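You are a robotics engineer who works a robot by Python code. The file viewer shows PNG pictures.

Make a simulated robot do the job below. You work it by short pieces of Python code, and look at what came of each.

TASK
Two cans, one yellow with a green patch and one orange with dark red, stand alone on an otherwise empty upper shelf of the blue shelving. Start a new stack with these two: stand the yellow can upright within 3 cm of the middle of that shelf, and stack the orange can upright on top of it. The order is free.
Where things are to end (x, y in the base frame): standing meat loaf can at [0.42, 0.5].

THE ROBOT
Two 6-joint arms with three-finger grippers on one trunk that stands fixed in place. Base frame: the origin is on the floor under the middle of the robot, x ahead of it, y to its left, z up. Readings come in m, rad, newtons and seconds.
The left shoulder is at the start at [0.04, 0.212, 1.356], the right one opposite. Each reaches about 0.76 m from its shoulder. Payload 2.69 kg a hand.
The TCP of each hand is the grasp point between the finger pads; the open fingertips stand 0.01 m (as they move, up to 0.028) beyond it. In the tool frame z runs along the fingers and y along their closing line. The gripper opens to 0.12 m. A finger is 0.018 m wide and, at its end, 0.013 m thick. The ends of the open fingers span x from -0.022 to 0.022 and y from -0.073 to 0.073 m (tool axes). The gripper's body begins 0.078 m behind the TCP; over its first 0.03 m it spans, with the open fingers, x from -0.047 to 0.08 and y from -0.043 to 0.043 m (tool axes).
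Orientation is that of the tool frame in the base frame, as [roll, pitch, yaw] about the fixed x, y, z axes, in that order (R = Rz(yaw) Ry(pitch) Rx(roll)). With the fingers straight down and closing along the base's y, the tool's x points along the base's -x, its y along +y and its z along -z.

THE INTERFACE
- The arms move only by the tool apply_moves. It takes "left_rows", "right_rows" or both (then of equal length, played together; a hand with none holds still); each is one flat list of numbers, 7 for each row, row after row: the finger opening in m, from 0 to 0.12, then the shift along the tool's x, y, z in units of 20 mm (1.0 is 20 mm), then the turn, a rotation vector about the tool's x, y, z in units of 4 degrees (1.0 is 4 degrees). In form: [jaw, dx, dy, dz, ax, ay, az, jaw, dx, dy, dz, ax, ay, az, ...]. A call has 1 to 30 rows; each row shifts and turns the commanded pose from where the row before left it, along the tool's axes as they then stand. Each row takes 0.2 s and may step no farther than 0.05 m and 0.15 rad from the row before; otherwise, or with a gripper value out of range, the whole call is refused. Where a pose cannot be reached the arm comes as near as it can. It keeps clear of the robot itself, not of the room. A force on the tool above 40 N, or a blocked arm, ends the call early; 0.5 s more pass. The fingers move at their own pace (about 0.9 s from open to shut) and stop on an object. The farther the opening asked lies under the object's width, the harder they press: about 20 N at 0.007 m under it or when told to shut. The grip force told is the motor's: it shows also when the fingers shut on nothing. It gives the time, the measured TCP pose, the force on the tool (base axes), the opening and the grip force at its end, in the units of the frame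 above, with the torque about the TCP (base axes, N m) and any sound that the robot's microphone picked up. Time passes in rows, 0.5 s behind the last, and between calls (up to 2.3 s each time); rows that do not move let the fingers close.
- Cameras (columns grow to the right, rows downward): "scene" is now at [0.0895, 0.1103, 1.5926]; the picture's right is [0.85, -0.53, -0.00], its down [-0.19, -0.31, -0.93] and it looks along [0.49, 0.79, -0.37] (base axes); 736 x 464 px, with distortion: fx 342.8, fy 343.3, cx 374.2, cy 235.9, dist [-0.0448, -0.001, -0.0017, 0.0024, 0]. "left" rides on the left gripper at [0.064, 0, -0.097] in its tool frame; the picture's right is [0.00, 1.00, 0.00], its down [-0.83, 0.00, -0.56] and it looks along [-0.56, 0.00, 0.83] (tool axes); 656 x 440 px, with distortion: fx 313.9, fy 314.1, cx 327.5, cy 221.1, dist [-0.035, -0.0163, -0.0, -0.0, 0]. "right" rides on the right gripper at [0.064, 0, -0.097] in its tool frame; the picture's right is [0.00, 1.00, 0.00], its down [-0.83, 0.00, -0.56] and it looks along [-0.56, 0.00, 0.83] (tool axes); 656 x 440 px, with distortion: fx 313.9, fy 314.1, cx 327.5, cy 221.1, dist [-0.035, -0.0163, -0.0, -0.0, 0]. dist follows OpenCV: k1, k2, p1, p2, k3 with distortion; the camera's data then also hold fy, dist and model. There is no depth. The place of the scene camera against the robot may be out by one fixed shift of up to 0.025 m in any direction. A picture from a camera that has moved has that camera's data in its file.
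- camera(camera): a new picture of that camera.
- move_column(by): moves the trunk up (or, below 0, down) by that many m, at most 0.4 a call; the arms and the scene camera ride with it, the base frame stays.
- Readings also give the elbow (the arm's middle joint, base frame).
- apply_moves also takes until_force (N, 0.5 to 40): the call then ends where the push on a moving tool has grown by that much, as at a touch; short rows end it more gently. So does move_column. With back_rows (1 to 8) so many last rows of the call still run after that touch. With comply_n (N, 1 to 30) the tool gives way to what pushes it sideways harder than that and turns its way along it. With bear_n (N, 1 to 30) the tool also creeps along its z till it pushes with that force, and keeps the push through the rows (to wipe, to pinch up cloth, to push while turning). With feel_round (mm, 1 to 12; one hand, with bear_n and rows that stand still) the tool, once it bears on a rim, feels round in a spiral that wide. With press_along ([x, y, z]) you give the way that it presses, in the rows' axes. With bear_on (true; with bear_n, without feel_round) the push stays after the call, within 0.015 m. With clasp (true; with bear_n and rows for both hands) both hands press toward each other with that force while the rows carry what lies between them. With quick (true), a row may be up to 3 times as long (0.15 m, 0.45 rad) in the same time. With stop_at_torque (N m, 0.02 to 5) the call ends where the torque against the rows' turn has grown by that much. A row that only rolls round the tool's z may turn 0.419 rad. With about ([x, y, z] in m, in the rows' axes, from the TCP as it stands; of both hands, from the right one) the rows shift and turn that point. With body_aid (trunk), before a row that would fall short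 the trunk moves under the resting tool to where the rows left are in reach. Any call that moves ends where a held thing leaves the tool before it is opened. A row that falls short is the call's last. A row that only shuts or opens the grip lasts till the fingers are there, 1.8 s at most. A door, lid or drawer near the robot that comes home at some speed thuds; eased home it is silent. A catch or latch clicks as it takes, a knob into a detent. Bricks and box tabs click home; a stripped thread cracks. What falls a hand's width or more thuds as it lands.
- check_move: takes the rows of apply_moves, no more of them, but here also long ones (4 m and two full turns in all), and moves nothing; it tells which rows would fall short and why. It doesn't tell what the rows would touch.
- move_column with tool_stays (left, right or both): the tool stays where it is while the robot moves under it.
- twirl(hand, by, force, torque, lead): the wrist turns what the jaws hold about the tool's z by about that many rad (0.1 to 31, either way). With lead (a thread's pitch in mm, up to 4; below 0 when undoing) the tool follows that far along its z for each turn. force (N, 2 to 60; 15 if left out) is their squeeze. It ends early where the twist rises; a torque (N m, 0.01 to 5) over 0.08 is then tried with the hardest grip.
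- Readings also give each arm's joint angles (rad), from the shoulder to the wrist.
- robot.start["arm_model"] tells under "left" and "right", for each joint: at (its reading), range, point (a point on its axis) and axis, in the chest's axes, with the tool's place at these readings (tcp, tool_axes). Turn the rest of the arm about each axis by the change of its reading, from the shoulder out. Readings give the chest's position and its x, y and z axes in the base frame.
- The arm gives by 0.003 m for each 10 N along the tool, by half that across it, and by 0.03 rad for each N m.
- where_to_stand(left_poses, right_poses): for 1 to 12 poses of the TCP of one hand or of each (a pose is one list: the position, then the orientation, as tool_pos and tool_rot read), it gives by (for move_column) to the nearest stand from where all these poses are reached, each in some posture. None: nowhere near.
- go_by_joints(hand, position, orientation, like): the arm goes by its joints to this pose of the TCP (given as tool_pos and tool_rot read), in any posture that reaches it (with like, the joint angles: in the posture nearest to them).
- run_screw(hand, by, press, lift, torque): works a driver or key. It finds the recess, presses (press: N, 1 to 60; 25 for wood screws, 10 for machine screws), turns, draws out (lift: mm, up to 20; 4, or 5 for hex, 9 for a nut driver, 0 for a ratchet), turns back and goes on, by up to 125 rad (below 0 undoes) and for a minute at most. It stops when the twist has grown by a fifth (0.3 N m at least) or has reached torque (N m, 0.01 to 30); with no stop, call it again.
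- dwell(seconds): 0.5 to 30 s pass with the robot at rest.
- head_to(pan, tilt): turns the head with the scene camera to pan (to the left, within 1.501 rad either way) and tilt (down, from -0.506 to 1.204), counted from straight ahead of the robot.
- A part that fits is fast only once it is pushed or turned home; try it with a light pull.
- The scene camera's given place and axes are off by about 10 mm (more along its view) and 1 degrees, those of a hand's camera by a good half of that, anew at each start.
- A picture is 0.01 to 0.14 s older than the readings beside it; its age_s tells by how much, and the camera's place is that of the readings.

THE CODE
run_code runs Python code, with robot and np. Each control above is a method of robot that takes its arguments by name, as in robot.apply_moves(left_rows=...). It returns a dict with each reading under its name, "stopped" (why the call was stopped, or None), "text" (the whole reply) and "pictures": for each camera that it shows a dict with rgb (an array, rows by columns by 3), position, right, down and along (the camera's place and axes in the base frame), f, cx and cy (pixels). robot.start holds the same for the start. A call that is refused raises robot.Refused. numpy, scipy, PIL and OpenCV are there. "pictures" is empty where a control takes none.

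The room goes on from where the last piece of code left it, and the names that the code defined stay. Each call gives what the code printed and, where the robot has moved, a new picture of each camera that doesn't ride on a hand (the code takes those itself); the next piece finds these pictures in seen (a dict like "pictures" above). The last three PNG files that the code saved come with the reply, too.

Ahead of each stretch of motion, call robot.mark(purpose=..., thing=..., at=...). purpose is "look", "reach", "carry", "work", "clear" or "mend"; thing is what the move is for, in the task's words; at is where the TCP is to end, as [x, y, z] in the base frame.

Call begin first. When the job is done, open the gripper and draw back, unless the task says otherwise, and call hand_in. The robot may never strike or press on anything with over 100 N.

Request:
begin()

```text
The code runs in /workdir/runs/start0.
t: 0.0
left_tool_pos: [0.5353, 0.0853, 1.2939]
left_tool_rot: [-3.141, 0.001, 3.141]
left_wrist_force: [-0.7, -0.3, 0.2]
left_torque: [0.0, 0.0, -0.01]
left_opening: 0.1198
left_grip_force: 0.1
left_joint angles: [1.772, -0.239, 0.0, 0.237, 0.052, -2.0, 0.257]
left_elbow: [0.3157, 0.1431, 1.4402]
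right_tool_pos: [0.5525, -0.2128, 1.1372]
right_tool_rot: [3.141, -0.002, -3.141]
right_wrist_force: [-0.1, 0.0, -0.7]
right_torque: [0.0, 0.02, 0.02]
right_opening: 0.1203
right_grip_force: 0.0
right_joint angles: [1.216, 0.0, 0.0, 0.792, 0.0, -2.011, 0.0]
right_elbow: [0.3253, -0.2112, 1.2831]
trunk travel left (down, up): [-0.483, 0.015]
chest position: [0.0004, -0.0011, 1.3553]
chest axes: [[1.0, 0.0, -0.0003], [0.0, 1.0, 0.0], [0.0003, 0.0, 1.0]]
head pan, tilt: [1.012, 0.375]
at 0 s; pictures: scene
```

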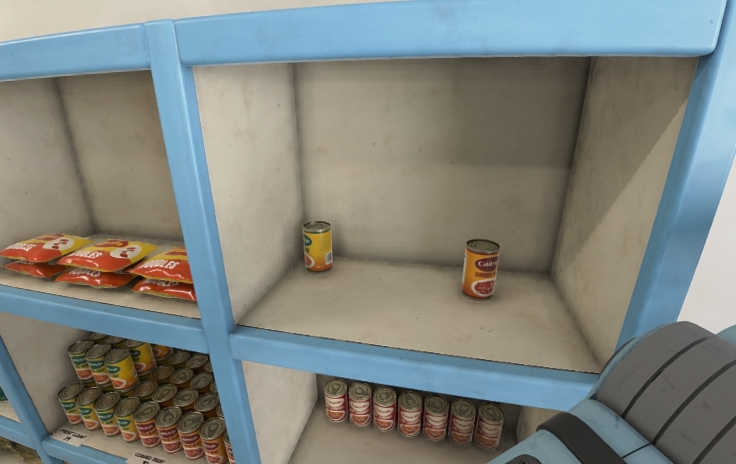

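```python
import numpy as np, cv2
from PIL import Image
s=robot.start
for k,v in s.items():
    if k not in('pictures',): print(k, v)
p=s['pictures']['scene']
print({k:v for k,v in p.items() if k!='rgb'})
Image.fromarray(p['rgb']).resize((736*2,464*2),Image.BICUBIC).save('s0.png')
for c in ('left','right'):
    r=robot.camera(camera=c)
    q=r['pictures'][c]
    print({k:v for k,v in q.items() if k!='rgb'})
    Image.fromarray(q['rgb']).save(c+'0.png')
```

```text
stopped None
text t: 0.0
left_tool_pos: [0.5353, 0.0853, 1.2939]
left_tool_rot: [-3.141, 0.001, 3.141]
left_wrist_force: [-0.7, -0.3, 0.2]
left_torque: [0.0, 0.0, -0.01]
left_opening: 0.1198
left_grip_force: 0.1
left_joint angles: [1.772, -0.239, 0.0, 0.237, 0.052, -2.0, 0.257]
left_elbow: [0.3157, 0.1431, 1.4402]
right_tool_pos: [0.5525, -0.2128, 1.1372]
right_tool_rot: [3.141, -0.002, -3.141]
right_wrist_force: [-0.1, 0.0, -0.7]
right_torque: [0.0, 0.02, 0.02]
right_opening: 0.1203
right_grip_force: 0.0
right_joint angles: [1.216, 0.0, 0.0, 0.792, 0.0, -2.011, 0.0]
right_elbow: [0.3253, -0.2112, 1.2831]
trunk travel left (down, up): [-0.483, 0.015]
chest position: [0.0004, -0.0011, 1.3553]
chest axes: [[1.0, 0.0, -0.0003], [0.0, 1.0, 0.0], [0.0003, 0.0, 1.0]]
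head pan, tilt: [1.012, 0.375]
t 0.0
left_tool_pos [0.5353, 0.0853, 1.2939]
left_tool_rot [-3.141, 0.001, 3.141]
left_wrist_force [-0.7, -0.3, 0.2]
left_torque [0.0, 0.0, -0.01]
left_opening 0.1198
left_grip_force 0.1
left_joint angles [1.772, -0.239, 0.0, 0.237, 0.052, -2.0, 0.257]
left_elbow [0.3157, 0.1431, 1.4402]
right_tool_pos [0.5525, -0.2128, 1.1372]
right_tool_rot [3.141, -0.002, -3.141]
right_wrist_force [-0.1, 0.0, -0.7]
right_torque [0.0, 0.02, 0.02]
right_opening 0.1203
right_grip_force 0.0
right_joint angles [1.216, 0.0, 0.0, 0.792, 0.0, -2.011, 0.0]
right_elbow [0.3253, -0.2112, 1.2831]
trunk travel left (down, up) [-0.483, 0.015]
chest position [0.0004, -0.0011, 1.3553]
chest axes [[1.0, 0.0, -0.0003], [0.0, 1.0, 0.0], [0.0003, 0.0, 1.0]]
head pan, tilt [1.012, 0.375]
arm_model {'left': {'at': [1.77151, -0.23998, 0.0, 0.23684, 0.05219, -2.00032, 0.25726], 'range': [[-1.15192, 2.96706], [-0.40143, 2.56563], [0.0, 0.0], [0.03491, 2.51327], [-2.86234, 2.86234], [-2.00713, 2.00713], [-3.00197, 3.00197]], 'point': [[0.0397, 0.1474, 0.0001], [0.0397, 0.2121, 0.0001], [0.1234, 0.1912, 0.0171], [0.3131, 0.1425, 0.0841], [0.3919, 0.1233, 0.0909], [0.5345, 0.0858, 0.1589], [0.5346, 0.0857, 0.1039]], 'axis': [[0.0, -1.0, 0.0], [-0.1996, 0.0, 0.9799], [0.0, 0.0, 0.0], [-0.2328, -0.9714, -0.0474], [-0.8784, 0.231, -0.4184], [-0.2543, -0.9671, 0.0], [-0.0021, 0.0006, 1.0]], 'slides': [False, False, False, False, False, False, False], 'tcp': [0.535, 0.0856, -0.0615], 'tool_axes': [[-1.0, -0.0001, -0.0021], [-0.0001, 1.0, -0.0006], [0.0021, -0.0006, -1.0]]}, 'right': {'at': [1.21684, 0.00017, 0.0, 0.79238, 0.00017, -2.0101, 0.00052], 'range': [[-1.15192, 2.96706], [-0.40143, 2.56563], [0.0, 0.0], [0.03491, 2.51327], [-2.86234, 2.86234], [-2.00713, 2.00713], [-3.00197, 3.00197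]], 'point': [[0.0397, -0.1473, 0.0001], [0.0397, -0.212, 0.0001], [0.1222, -0.212, -0.0303], [0.3242, -0.212, -0.0754], [0.4052, -0.212, -0.068], [0.5523, -0.212, 0.001], [0.5522, -0.212, -0.054]], 'axis': [[0.0, -1.0, 0.0], [-0.3464, 0.0, -0.9381], [0.0, 0.0, 0.0], [-0.0001, -1.0, 0.0001], [0.9053, -0.0001, 0.4248], [0.0, -1.0, -0.0002], [-0.0005, 0.0002, -1.0]], 'slides': [False, False, False, False, False, False, False], 'tcp': [0.5522, -0.212, -0.2194], 'tool_axes': [[-1.0, 0.0004, 0.0005], [0.0004, 1.0, 0.0002], [-0.0005, 0.0002, -1.0]]}}
{'position': array([0.0895, 0.1103, 1.5926]), 'right': array([ 8.478e-01, -5.304e-01, -2.000e-04]), 'down': array([-0.1944, -0.3104, -0.9305]), 'along': array([ 0.4934,  0.7889, -0.3662]), 'f': 342.8, 'cx': 374.2, 'cy': 235.9, 'fy': 343.3, 'dist': array([-0.0448, -0.001 , -0.0017,  0.0024,  0.    ]), 'model': 'radial', 'age_s': 0.042}
{'position': array([0.4714, 0.0855, 1.3902]), 'right': array([ 5.7e-03,  1.0e+00, -3.0e-04]), 'down': array([ 0.8312, -0.0046,  0.556 ]), 'along': array([ 0.556 , -0.0034, -0.8312]), 'f': 313.9, 'cx': 327.5, 'cy': 221.1, 'fy': 314.1, 'dist': array([-0.035 , -0.0163, -0.    , -0.    ,  0.    ]), 'model': 'radial', 'age_s': 0.023}
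{'position': array([ 0.4894, -0.2127,  1.2339]), 'right': array([-0.0036,  1.    , -0.    ]), 'down': array([0.8319, 0.0029, 0.555 ]), 'along': array([ 0.555 ,  0.002 , -0.8319]), 'f': 313.9, 'cx': 327.5, 'cy': 221.1, 'fy': 314.1, 'dist': array([-0.035 , -0.0163, -0.    , -0.    ,  0.    ]), 'model': 'radial', 'age_s': 0.031}
at 0 s; pictures: s0.png, left0.png, right0.png
```

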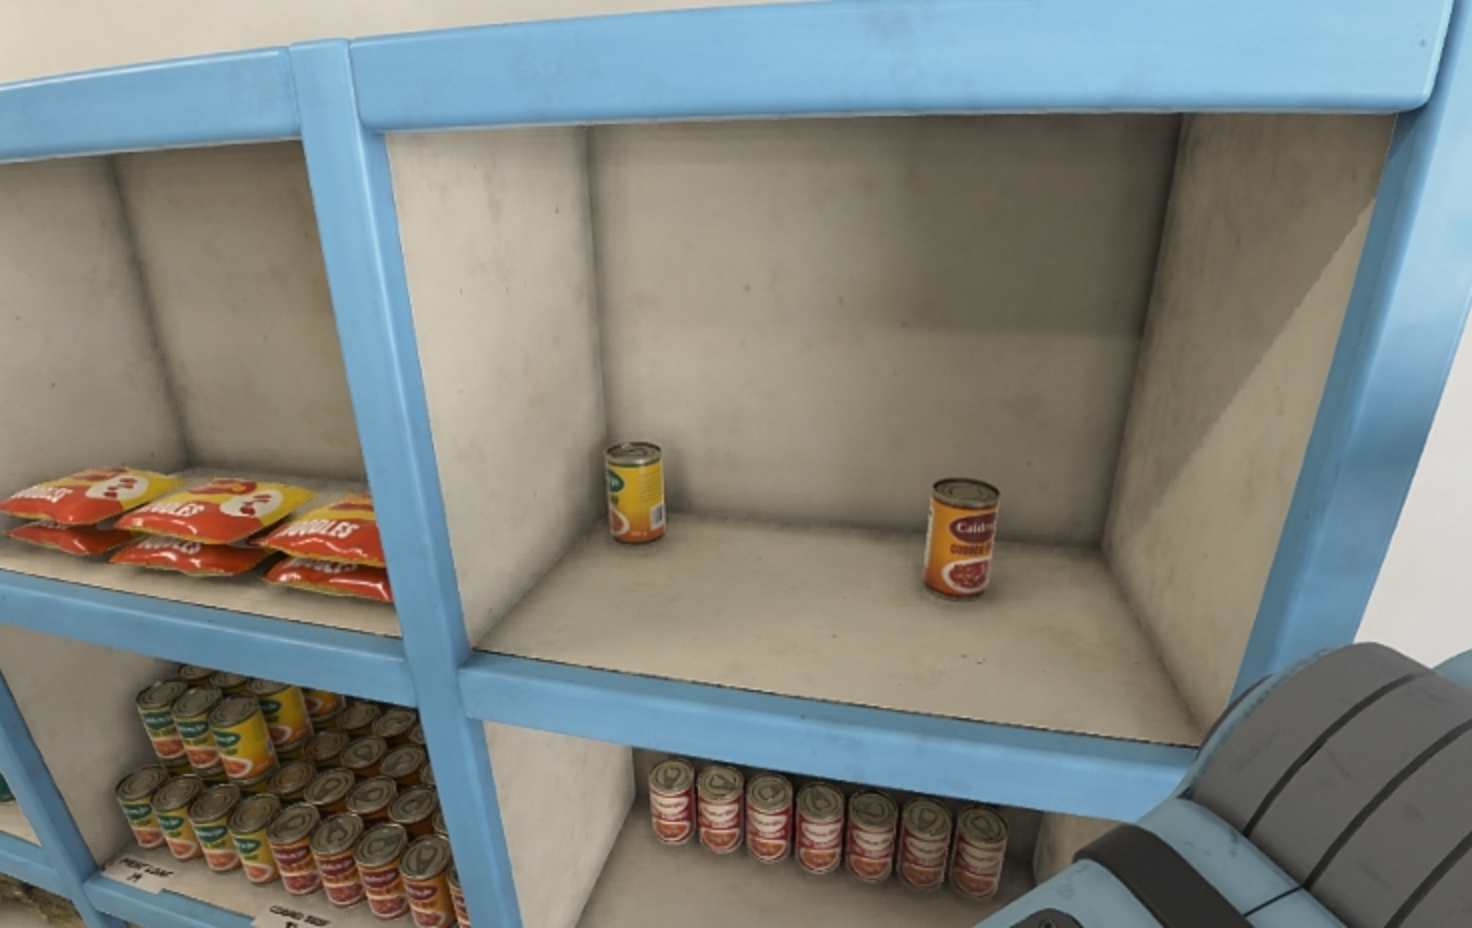

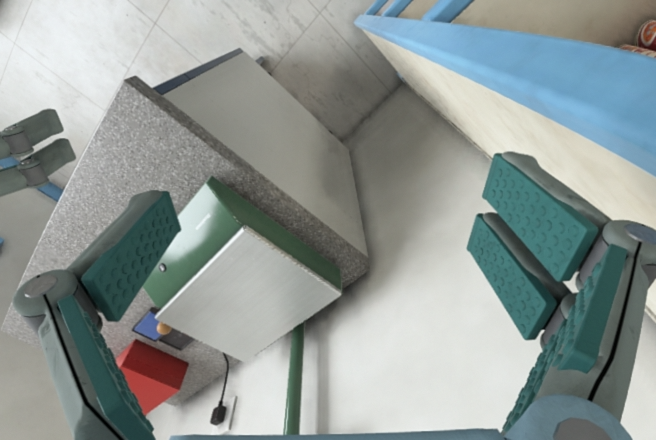

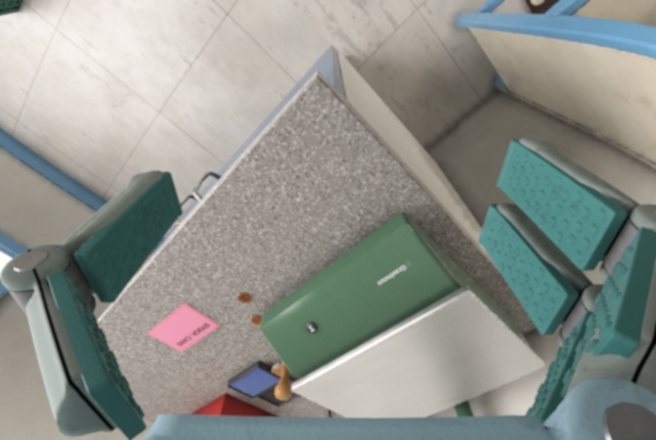

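```python
def K_of(p): return np.array([[p['f'],0,p['cx']],[0,p.get('fy',p['f']),p['cy']],[0,0,1]])
def ray(p,u,v):
    n=cv2.undistortPointsIter(np.array([[[u,v]]],float),K_of(p),np.array(p['dist'],float),None,None,(3,100,1e-9))[0,0]
    d=n[0]*np.array(p['right'])+n[1]*np.array(p['down'])+np.array(p['along'])
    return d/np.linalg.norm(d)
def onz(p,u,v,z):
    d=ray(p,u,v);o=np.array(p['position']);return o+d*(z-o[2])/d[2]
def proj(p,X):
    X=np.atleast_2d(X)-np.array(p['position'])
    c=np.stack([X@np.array(p['right']),X@np.array(p['down']),X@np.array(p['along'])],1)
    return cv2.projectPoints(c,np.zeros(3),np.zeros(3),K_of(p),np.array(p['dist'],float))[0][:,0]
def crop(p,x0,y0,x1,y1,k,name):
    im=Image.fromarray(p['rgb'][y0:y1,x0:x1]).resize(((x1-x0)*k,(y1-y0)*k),Image.BICUBIC); im.save(name)
P0=robot.start['pictures']['scene']
cs={'FL':(236,325),'FR':(605,373.5),'BR':(550.5,274),'BL':(303,255.5),'Y':(318.5,266),'O':(478.5,291)}
for z in (1.15,1.2,1.25,1.3):
    W={k:onz(P0,*v,z) for k,v in cs.items()}
    print(z,{k:np.round(v[:2],3).tolist() for k,v in W.items()}, 'mid',np.round(np.mean([W[k] for k in('FL','FR','BR','BL')],0),3))
crop(P0,285,205,355,285,10,'cy.png');crop(P0,445,228,515,308,10,'co.png')
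```

```text
1.15 {'FL': [0.158, 0.779], 'FR': [0.678, 0.284], 'BR': [0.946, 0.56], 'BL': [0.412, 1.04], 'Y': [0.424, 0.948], 'O': [0.707, 0.605]} mid [0.549 0.666 1.15 ]
1.2 {'FL': [0.151, 0.704], 'FR': [0.612, 0.264], 'BR': [0.849, 0.509], 'BL': [0.375, 0.935], 'Y': [0.386, 0.853], 'O': [0.637, 0.549]} mid [0.497 0.603 1.2  ]
1.25 {'FL': [0.143, 0.628], 'FR': [0.545, 0.245], 'BR': [0.752, 0.458], 'BL': [0.339, 0.83], 'Y': [0.348, 0.759], 'O': [0.568, 0.493]} mid [0.445 0.54  1.25 ]
1.3 {'FL': [0.135, 0.553], 'FR': [0.479, 0.225], 'BR': [0.656, 0.408], 'BL': [0.303, 0.725], 'Y': [0.31, 0.664], 'O': [0.498, 0.437]} mid [0.393 0.478 1.3  ]
at 0 s; pictures: cy.png, co.png
```

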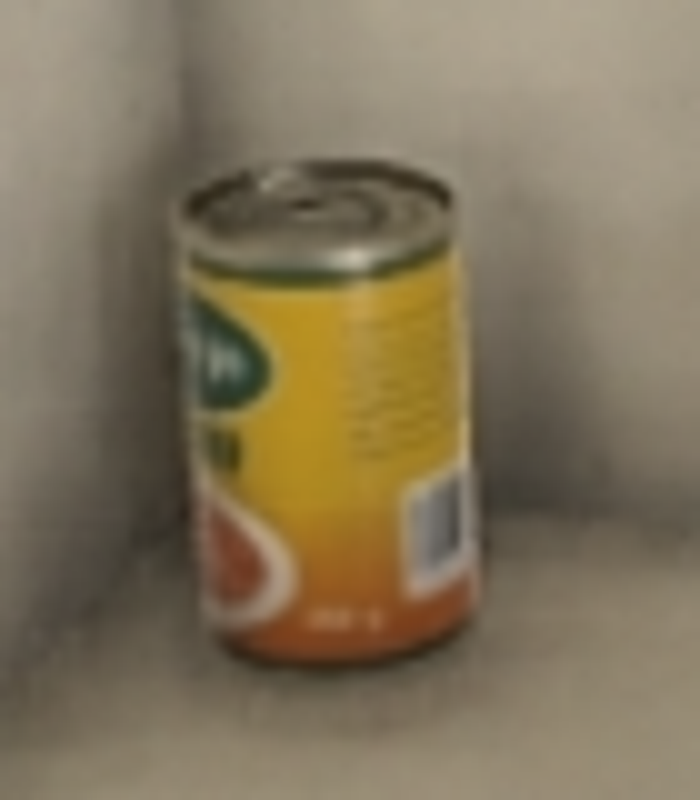

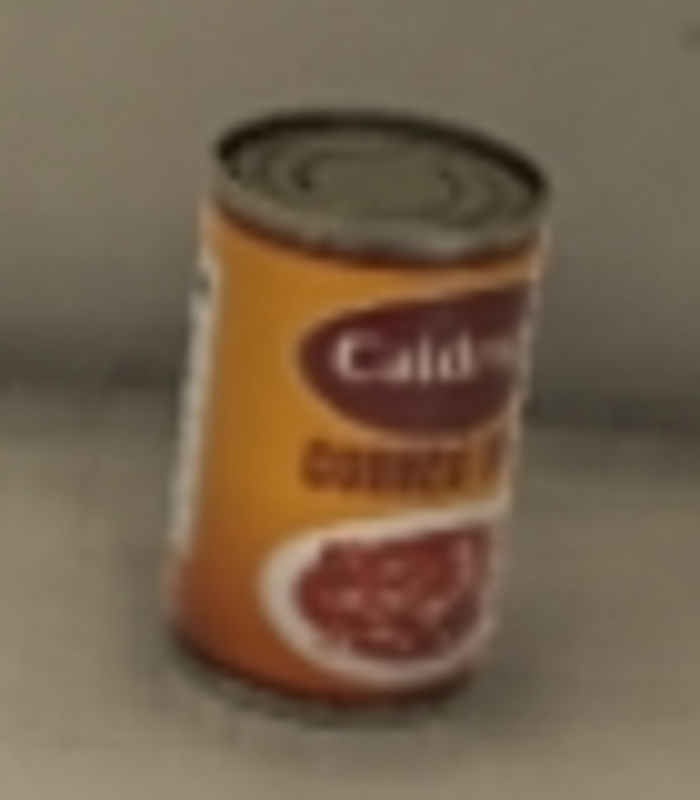

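```python
L0=robot.camera(camera='left')['pictures']['left'];R0=robot.camera(camera='right')['pictures']['right']
crop(L0,336,0,656,240,4,'a.png');crop(R0,436,0,656,200,5,'b.png');crop(P0,536,0,736,464,3,'c.png')
print(onz(L0,357,22,0),onz(L0,402,80,0),onz(L0,480,148,0),onz(R0,458,20,0),onz(R0,500,90,0),onz(R0,650,160,0))
for z in (1.26,1.275,1.29):
    W={k:onz(P0,*v,z) for k,v in cs.items()}
    print(z,{k:np.round(v[:2],3).tolist() for k,v in W.items()})
    for a,b in(('FL','FR'),('BL','BR'),('FL','BL'),('FR','BR')):
        d=W[b]-W[a];print(a,b,np.linalg.norm(d).round(3),np.degrees(np.arctan2(d[1],d[0])).round(1))
```

```text
[0.49487028 0.19677506 0.        ] [0.70240599 0.3914788  0.        ] [0.99587416 0.79241876 0.        ] [0.49519962 0.22804721 0.        ] [0.71819825 0.43661319 0.        ] [0.98000973 1.22753425 0.        ]
1.26 {'FL': [0.141, 0.613], 'FR': [0.532, 0.241], 'BR': [0.733, 0.448], 'BL': [0.332, 0.809], 'Y': [0.341, 0.74], 'O': [0.554, 0.482]}
FL FR 0.54 -43.6
BL BR 0.54 -42.0
FL BL 0.273 45.9
FR BR 0.289 45.9
1.275 {'FL': [0.139, 0.59], 'FR': [0.512, 0.235], 'BR': [0.704, 0.433], 'BL': [0.321, 0.778], 'Y': [0.329, 0.711], 'O': [0.533, 0.465]}
FL FR 0.515 -43.6
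BL BR 0.516 -42.0
FL BL 0.261 45.9
FR BR 0.276 45.9
1.29 {'FL': [0.137, 0.568], 'FR': [0.492, 0.229], 'BR': [0.675, 0.418], 'BL': [0.31, 0.746], 'Y': [0.318, 0.683], 'O': [0.512, 0.448]}
FL FR 0.491 -43.6
BL BR 0.491 -42.0
FL BL 0.249 45.9
FR BR 0.263 45.9
at 0 s; pictures: a.png, b.png, c.png
```

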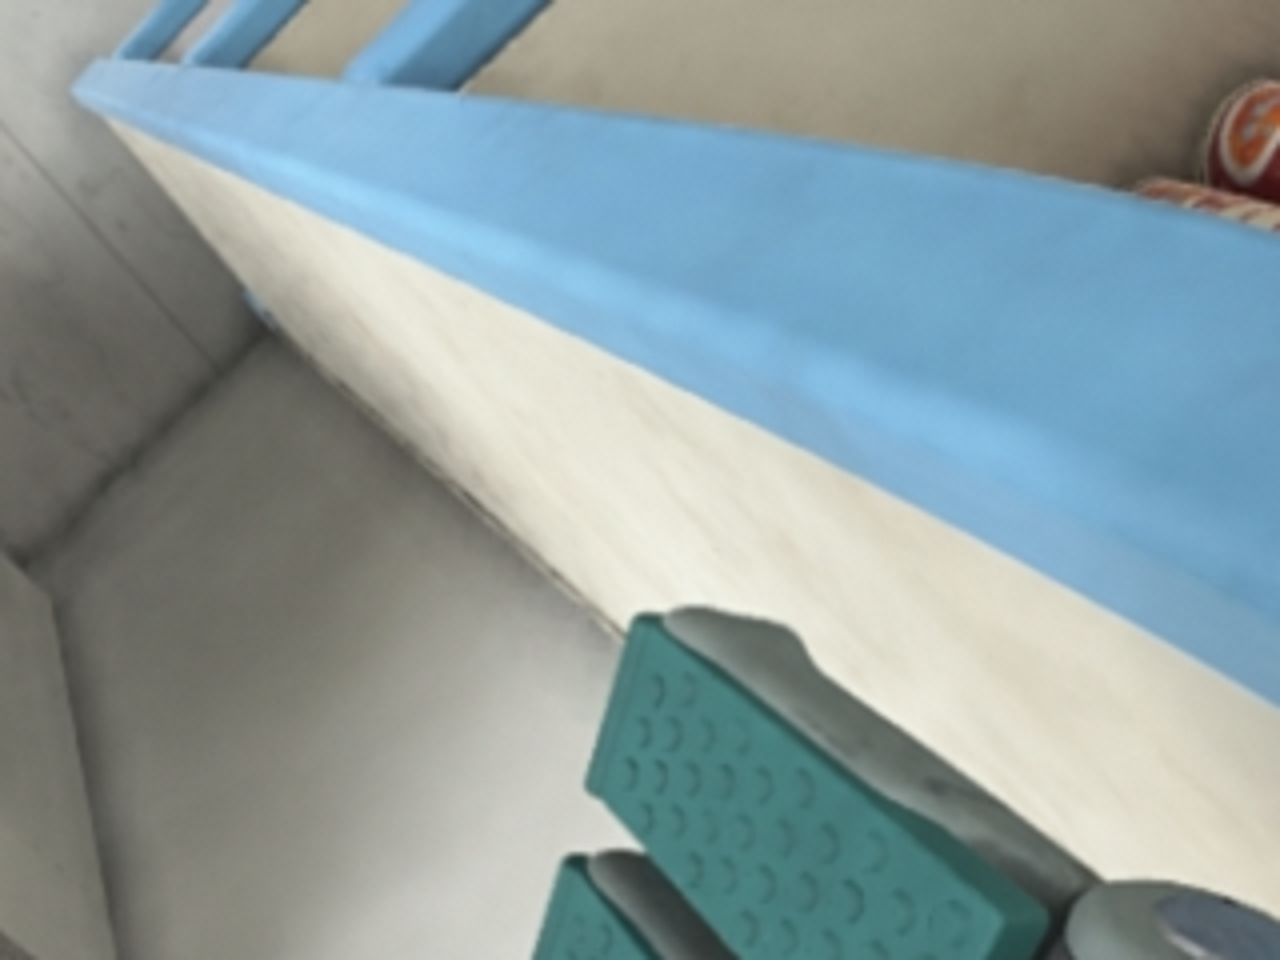

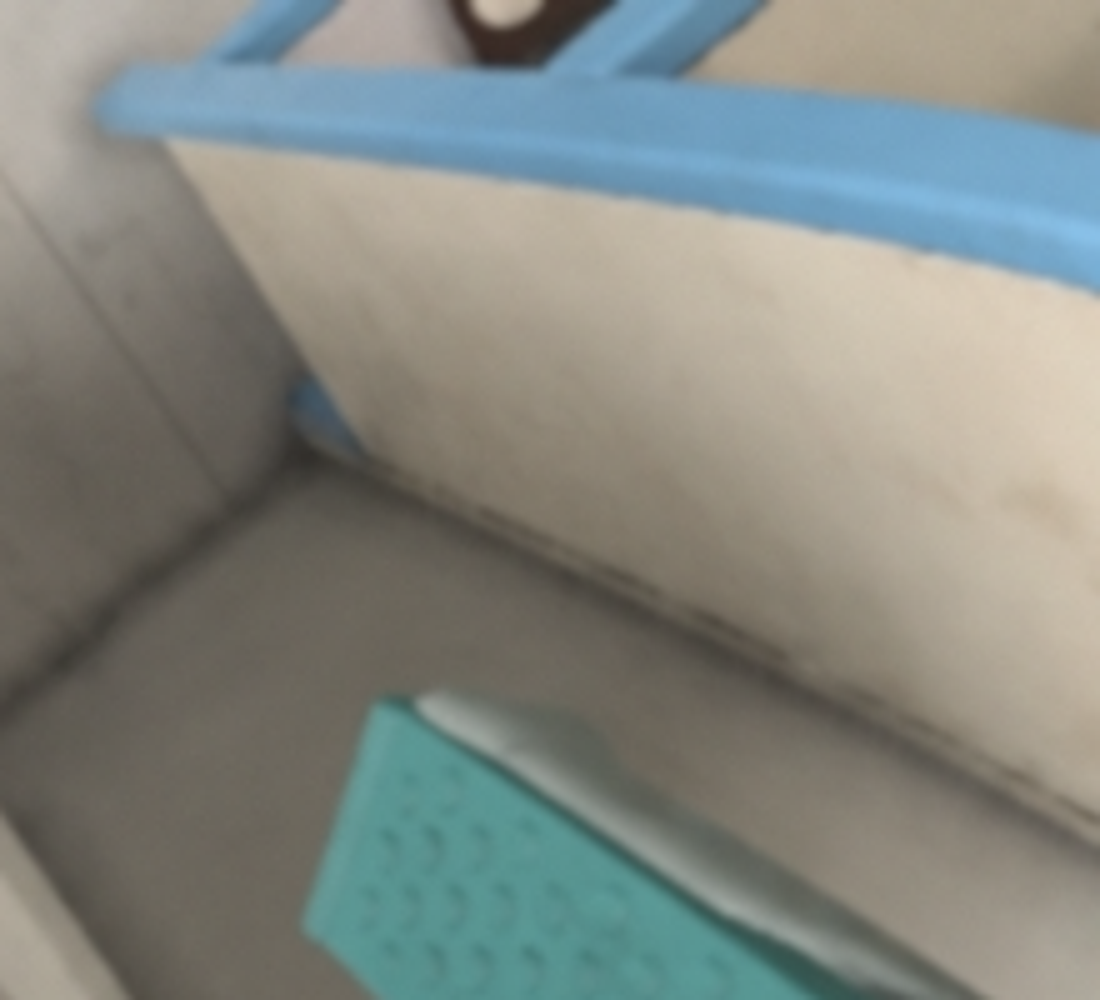

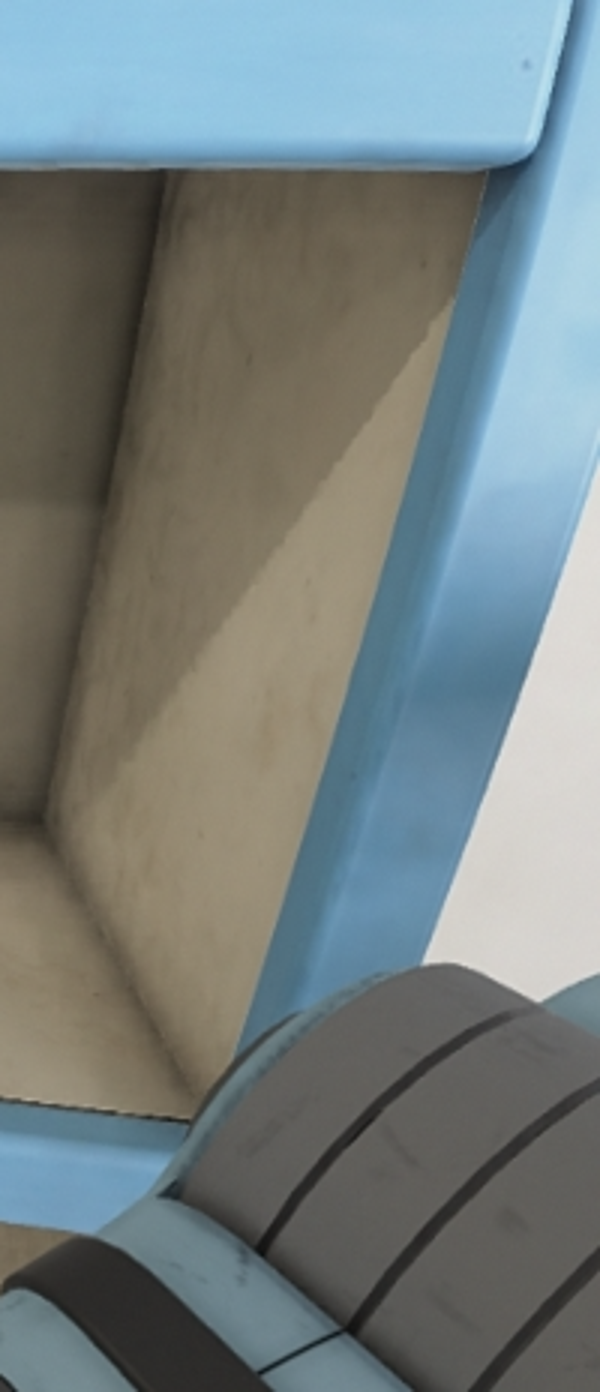

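```python
from scipy.spatial.transform import Rotation as Rot, Slerp
from scipy.optimize import least_squares
np.set_printoptions(precision=4,suppress=True,linewidth=160)
AM=robot.start['arm_model']['left']
q0=np.array(AM['at']);rng=np.array(AM['range']);pts=np.array(AM['point']);axs=np.array(AM['axis'])
chest0=np.array(robot.start['chest position'])
TA=np.array(AM['tool_axes']).T
def fk(q,chest=chest0):
    R=np.eye(3);t=np.zeros(3);P=[]
    for i in range(7):
        P.append(R@pts[i]+t+chest)
        if i==2: continue
        Ri=Rot.from_rotvec(axs[i]/np.linalg.norm(axs[i])*(q[i]-q0[i])).as_matrix()
        t=t+R@(pts[i]-Ri@pts[i]);R=R@Ri
    return R@np.array(AM['tcp'])+t+chest,R@TA,np.array(P)
p_,R_,P_=fk(q0);print(P_);print(proj(P0,P_[3:]))
ang=np.radians(46.3);n=np.array([np.cos(ang),np.sin(ang),0]);tt=np.array([np.sin(ang),-np.cos(ang),0])
def onplane(p,u,v,nn,d0):
    d=ray(p,u,v);o=np.array(p['position']);return o+d*(d0-o@nn)/(d@nn)
def sf(X): return np.array([X@tt,X@n,X[2]])
zs=1.277
for k,v in cs.items(): print(k,sf(onz(P0,*v,zs)))
print('target',sf(np.array([.42,.5,zs])))
for uv in [(232,335),(400,360),(590,385)]: print('beam front top',sf(onz(P0,*uv,zs)))
for d0 in (0.485,0.515):
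  for uv in [(185,65),(400,59),(710,55),(180,22),(234,358),(570,412)]: print(d0,uv,sf(onplane(P0,*uv,n,d0)))
# cans: top centre, left/right
for nm,top,l,r,bot in (('Y',(316.5-.5,225.8-.5),(302.7-.5,226),(331-.5,225.5),(318.5,271.3)),('O',(483.2-.5,245.3-.5),(466.3-.5,243.5),(500.2-.5,246.5),(477.5,298.3))):
    b=onz(P0,*bot,zs);h=b-P0['position'];h[2]=0;h/=np.linalg.norm(h)
    c=b+h*0.026
    T=onplane(P0,*top,h,c@h);print(nm,c,T,T[2]-zs,np.linalg.norm(onplane(P0,*l,h,c@h)-onplane(P0,*r,h,c@h)))
```

```text
[[0.0401 0.1463 1.3554]
 [0.0401 0.211  1.3554]
 [0.1238 0.1901 1.3724]
 [0.3135 0.1414 1.4394]
 [0.3923 0.1222 1.4462]
 [0.5349 0.0847 1.5142]
 [0.535  0.0846 1.4592]]
[[672.0947 388.5423]
 [753.1595 346.2901]
 [886.5887 226.7595]
 [855.8292 290.2691]]
FL [-0.3056  0.5205  1.277 ]
FR [0.2065 0.521  1.277 ]
BR [0.2085 0.7953 1.277 ]
BL [-0.3036  0.7799  1.277 ]
Y [-0.252  0.738  1.277]
O [0.0634 0.7008 1.277 ]
target [-0.0418  0.6517  1.277 ]
beam front top [-0.2977  0.4974  1.277 ]
beam front top [-0.0507  0.4977  1.277 ]
beam front top [0.1807 0.4971 1.277 ]
0.485 (185, 65) [-0.2862  0.485   1.6309]
0.485 (400, 59) [-0.0587  0.485   1.629 ]
0.485 (710, 55) [0.1926 0.485  1.6319]
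0.485 (180, 22) [-0.2844  0.485   1.671 ]
0.485 (234, 358) [-0.2922  0.485   1.2461]
0.485 (570, 412) [0.1619 0.485  1.2419]
0.515 (185, 65) [-0.3102  0.515   1.6343]
0.515 (400, 59) [-0.0628  0.515   1.6321]
0.515 (710, 55) [0.2104 0.515  1.6354]
0.515 (180, 22) [-0.3082  0.515   1.6779]
0.515 (234, 358) [-0.3168  0.515   1.2158]
0.515 (570, 412) [0.1771 0.515  1.2112]
Y [0.3278 0.7099 1.277 ] [0.3289 0.7095 1.3651] 0.08811263913400436 0.0552916976090951
O [0.5301 0.4629 1.277 ] [0.5283 0.4652 1.3663] 0.08927822831878762 0.05536510265388803
at 0 s; pictures: none, as the robot has not moved
```

```python
def W(t,nn,z): return tt*t+n*nn+np.array([0,0,z])
def Rtool(yaw_left,pitch,up):
    a=ang+np.radians(yaw_left);p=np.radians(pitch)
    h=np.array([np.cos(a),np.sin(a),0]);z=h*np.cos(p)-np.array([0,0,1])*np.sin(p)
    x=h*np.sin(p)+np.array([0,0,1])*np.cos(p)
    if not up:x=-x
    return np.stack([x,np.cross(z,x),z],1)
idx=[0,1,3,4,5,6]
def ik(pos,R,qi,chest=chest0):
    def f(x):
        q=np.zeros(7);q[idx]=x;p,Rr,_=fk(q,chest)
        return np.r_[p-pos,0.2*Rot.from_matrix(Rr@R.T).as_rotvec()]
    r=least_squares(f,np.clip(np.array(qi)[idx],rng[idx,0]+1e-4,rng[idx,1]-1e-4),bounds=(rng[idx,0],rng[idx,1]),max_nfev=60)
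    q=np.zeros(7);q[idx]=r.x;return q,np.linalg.norm(r.fun)
def allik(pos,R,chest=chest0,N=14):
    rs=np.random.RandomState(0);out=[]
    for i in range(N):
        q,e=ik(pos,R,rng[:,0]+rs.rand(7)*(rng[:,1]-rng[:,0]),chest)
        if e<1e-3 and not any(np.abs(q-o).max()<.05 for o in out): out.append(q)
    return out
for dz in (0,-0.12):
 ch=chest0+[0,0,dz]
 for up,pit in((True,18),(False,28)):
  for nm,pos,yw in(('preY',W(-.2,.55,1.38),14),('Y',W(-.253,.74,1.33),14),('T',W(-.042,.652,1.33),-5),('O',W(.063,.70,1.33),-15),('S',W(-.042,.652,1.43),-8)):
    for q in allik(pos,Rtool(yw,pit,up),ch,8):
        P=fk(q,ch)[2];print(dz,up,nm,q.round(2),'elbow',sf(P[3]).round(3),'wrist',sf(P[5]).round(3))
print([sf(x).round(3) for x in P_],sf(p_))
im=P0['rgb'][200:340,215:375].astype(float);im=np.clip((im-70)*2.2,0,255).astype(np.uint8);Image.fromarray(im).resize((160*7,140*7),Image.BICUBIC).save('a.png')
```

```text
0 True T [ 0.05  1.78  0.    2.3  -2.65  1.41  1.63] elbow [-0.297  0.405  1.418] wrist [-0.06   0.443  1.398]
0 True T [ 0.05  1.78  0.    2.3   0.49 -1.41 -1.51] elbow [-0.297  0.405  1.418] wrist [-0.06   0.443  1.398]
0 True T [ 0.33  1.36  0.    2.3   0.39 -1.63 -1.96] elbow [-0.281  0.419  1.307] wrist [-0.06   0.443  1.398]
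0 True O [ 0.73  0.68  0.    1.97  0.1  -1.56 -2.66] elbow [-0.119  0.433  1.205] wrist [0.009 0.498 1.398]
0 True O [-0.46  2.46  0.    1.97  0.45 -0.86 -0.85] elbow [-0.153  0.401  1.547] wrist [0.009 0.498 1.398]
0 True S [ 0.22  2.09  0.    2.16 -2.28  1.17  1.53] elbow [-0.296  0.361  1.503] wrist [-0.071  0.444  1.498]
0 True S [ 0.22  2.09  0.    2.16  0.86 -1.17 -1.62] elbow [-0.296  0.361  1.503] wrist [-0.071  0.444  1.498]
0 True S [ 0.95  1.05  0.    2.16  0.43 -1.92 -2.53] elbow [-0.196  0.457  1.293] wrist [-0.071  0.444  1.498]
0 False T [ 0.6   1.17  0.    2.2   0.52 -1.84  0.91] elbow [-0.241  0.436  1.277] wrist [-0.059  0.458  1.433]
0 False T [ 0.04  1.97  0.    2.2  -2.34  1.25 -1.52] elbow [-0.287  0.391  1.47 ] wrist [-0.059  0.458  1.433]
0 False T [ 0.04  1.97  0.    2.2   0.81 -1.25  1.62] elbow [-0.287  0.391  1.47 ] wrist [-0.059  0.458  1.433]
0 False O [ 0.89  0.64  0.    1.86  0.16 -1.75  0.38] elbow [-0.094  0.445  1.229] wrist [0.013 0.512 1.433]
0 False O [-0.41  2.5   0.    1.86 -2.33  0.66 -1.14] elbow [-0.152  0.39   1.559] wrist [0.013 0.512 1.433]
0 False S [ 0.18  2.24  0.    2.01 -1.94  1.03 -1.76] elbow [-0.279  0.342  1.54 ] wrist [-0.069  0.459  1.533]
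0 False S [ 0.18  2.24  0.    2.01  1.2  -1.03  1.38] elbow [-0.279  0.342  1.54 ] wrist [-0.069  0.459  1.533]
-0.12 True preY [ 0.91  1.96  0.    2.3  -2.06  1.91  1.2 ] elbow [-0.355  0.328  1.325] wrist [-0.149  0.347  1.448]
-0.12 True preY [ 0.91  1.96  0.    2.3   1.08 -1.91 -1.95] elbow [-0.355  0.328  1.325] wrist [-0.149  0.347  1.448]
-0.12 True T [ 0.17  2.25  0.    2.11 -2.19  1.11  1.61] elbow [-0.277  0.342  1.422] wrist [-0.06   0.443  1.398]
-0.12 True T [ 0.17  2.25  0.    2.11  0.95 -1.11 -1.53] elbow [-0.277  0.342  1.422] wrist [-0.06   0.443  1.398]
-0.12 True O [ 1.19  0.56  0.    1.79  0.05 -1.77 -2.94] elbow [-0.051  0.459  1.168] wrist [0.009 0.498 1.398]
-0.12 True S [ 0.21  2.49  0.    1.81 -1.76  0.87  1.25] elbow [-0.255  0.292  1.47 ] wrist [-0.071  0.444  1.498]
-0.12 True S [ 0.21  2.49  0.    1.81  1.38 -0.87 -1.89] elbow [-0.255  0.292  1.47 ] wrist [-0.071  0.444  1.498]
-0.12 False preY [ 0.78  2.17  0.    2.13  1.35 -1.73  1.21] elbow [-0.354  0.288  1.373] wrist [-0.153  0.361  1.483]
-0.12 False preY [ 0.78  2.17  0.    2.13 -1.79  1.73 -1.93] elbow [-0.354  0.288  1.373] wrist [-0.153  0.361  1.483]
-0.12 False Y [ 0.51  1.81  0.    1.49  0.93 -1.37  0.81] elbow [-0.32  0.38  1.31] wrist [-0.206  0.551  1.433]
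-0.12 False Y [ 0.51  1.81  0.    1.49 -2.21  1.37 -2.33] elbow [-0.32  0.38  1.31] wrist [-0.206  0.551  1.433]
-0.12 False Y [ 1.1   1.33  0.    1.49  0.42 -1.72  0.39] elbow [-0.26   0.438  1.228] wrist [-0.206  0.551  1.433]
-0.12 False T [ 0.14  2.36  0.    1.96 -1.85  1.   -1.73] elbow [-0.261  0.328  1.446] wrist [-0.059  0.458  1.433]
-0.12 False T [ 0.14  2.36  0.    1.96  1.29 -1.    1.41] elbow [-0.261  0.328  1.446] wrist [-0.059  0.458  1.433]
-0.12 False O [ 1.34  0.51  0.    1.63  0.01 -1.91  0.13] elbow [-0.032  0.46   1.203] wrist [0.013 0.512 1.433]
-0.12 False S [ 0.15  2.57  0.    1.61 -1.38  0.89 -2.2 ] elbow [-0.233  0.29   1.483] wrist [-0.07   0.459  1.533]
-0.12 False S [ 0.15  2.57  0.    1.61  1.77 -0.89  0.94] elbow [-0.233  0.29   1.483] wrist [-0.07   0.459  1.533]
[array([-0.072,  0.133,  1.355]), array([-0.117,  0.18 ,  1.355]), array([-0.042,  0.223,  1.372]), array([0.129, 0.319, 1.439]), array([0.199, 0.359, 1.446]), array([0.328, 0.431, 1.514]), array([0.328, 0.431, 1.459])] [0.3287 0.431  1.2938]
at 0 s; pictures: a.png
```

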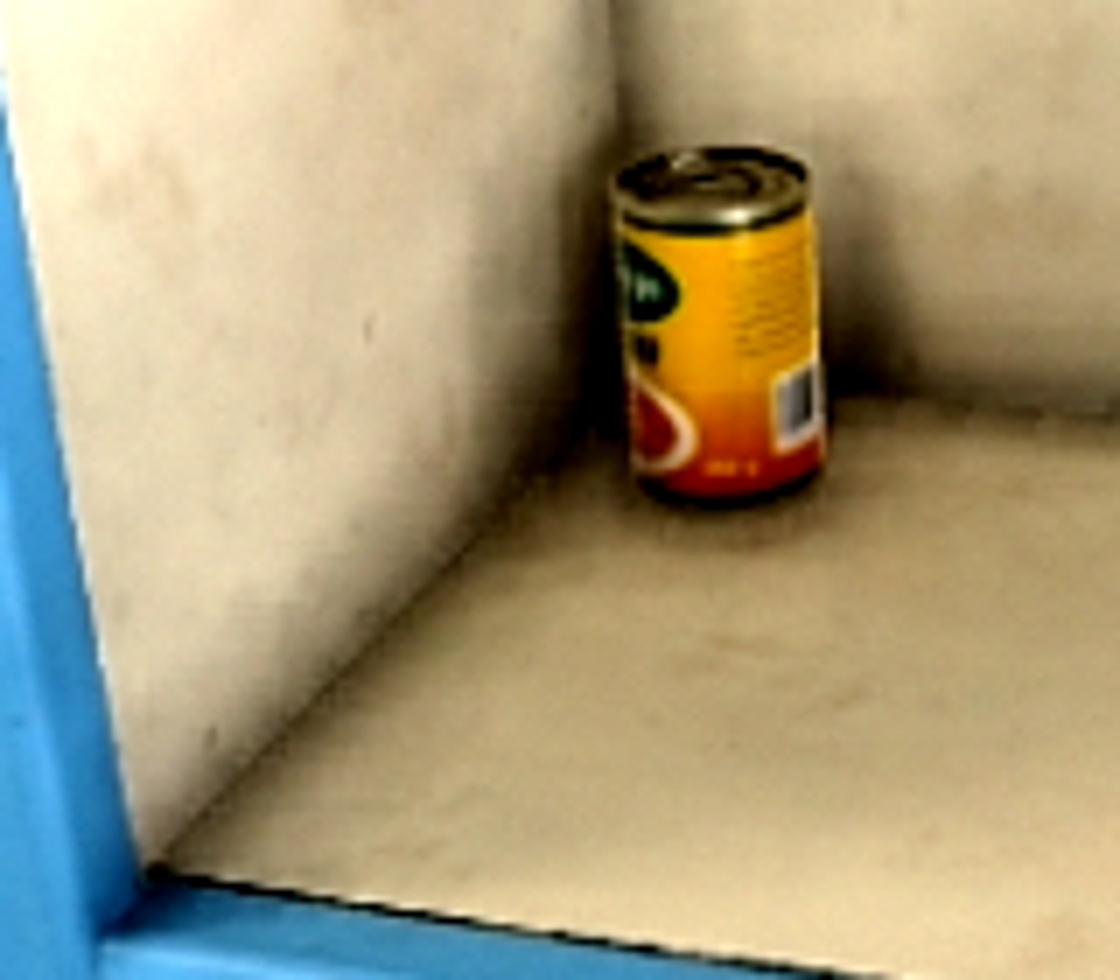

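```python
def circ(c,a,r,N=60):
    a=a/np.linalg.norm(a);u=np.cross(a,[0.3,0.1,1.] if abs(a[2])<.9 else [1,0,0]);u/=np.linalg.norm(u);v=np.cross(a,u)
    th=np.linspace(0,2*np.pi,N);return c+r*(np.outer(np.cos(th),u)+np.outer(np.sin(th),v))
def draw(p,curves,k,name,box=None):
    im=cv2.resize(p['rgb'],None,fx=k,fy=k,interpolation=cv2.INTER_CUBIC)
    for X,col in curves:
        uv=(proj(p,X)+.5)*k-.5
        cv2.polylines(im,[np.clip(uv*16,-1e6,1e6).astype(np.int32)],False,col,1,cv2.LINE_AA,4)
    if box: im=im[box[1]*k:box[3]*k,box[0]*k:box[2]*k]
    Image.fromarray(im).save(name)
cv=[(circ(P_[3]+axs[3]*h,axs[3],r),col) for h in(-.035,0,.035) for r,col in((.035,(255,0,0)),(.045,(0,255,0)))]
draw(P0,cv,4,'a.png',(460,260,736,464))
```

```text
at 0 s; pictures: a.png
```

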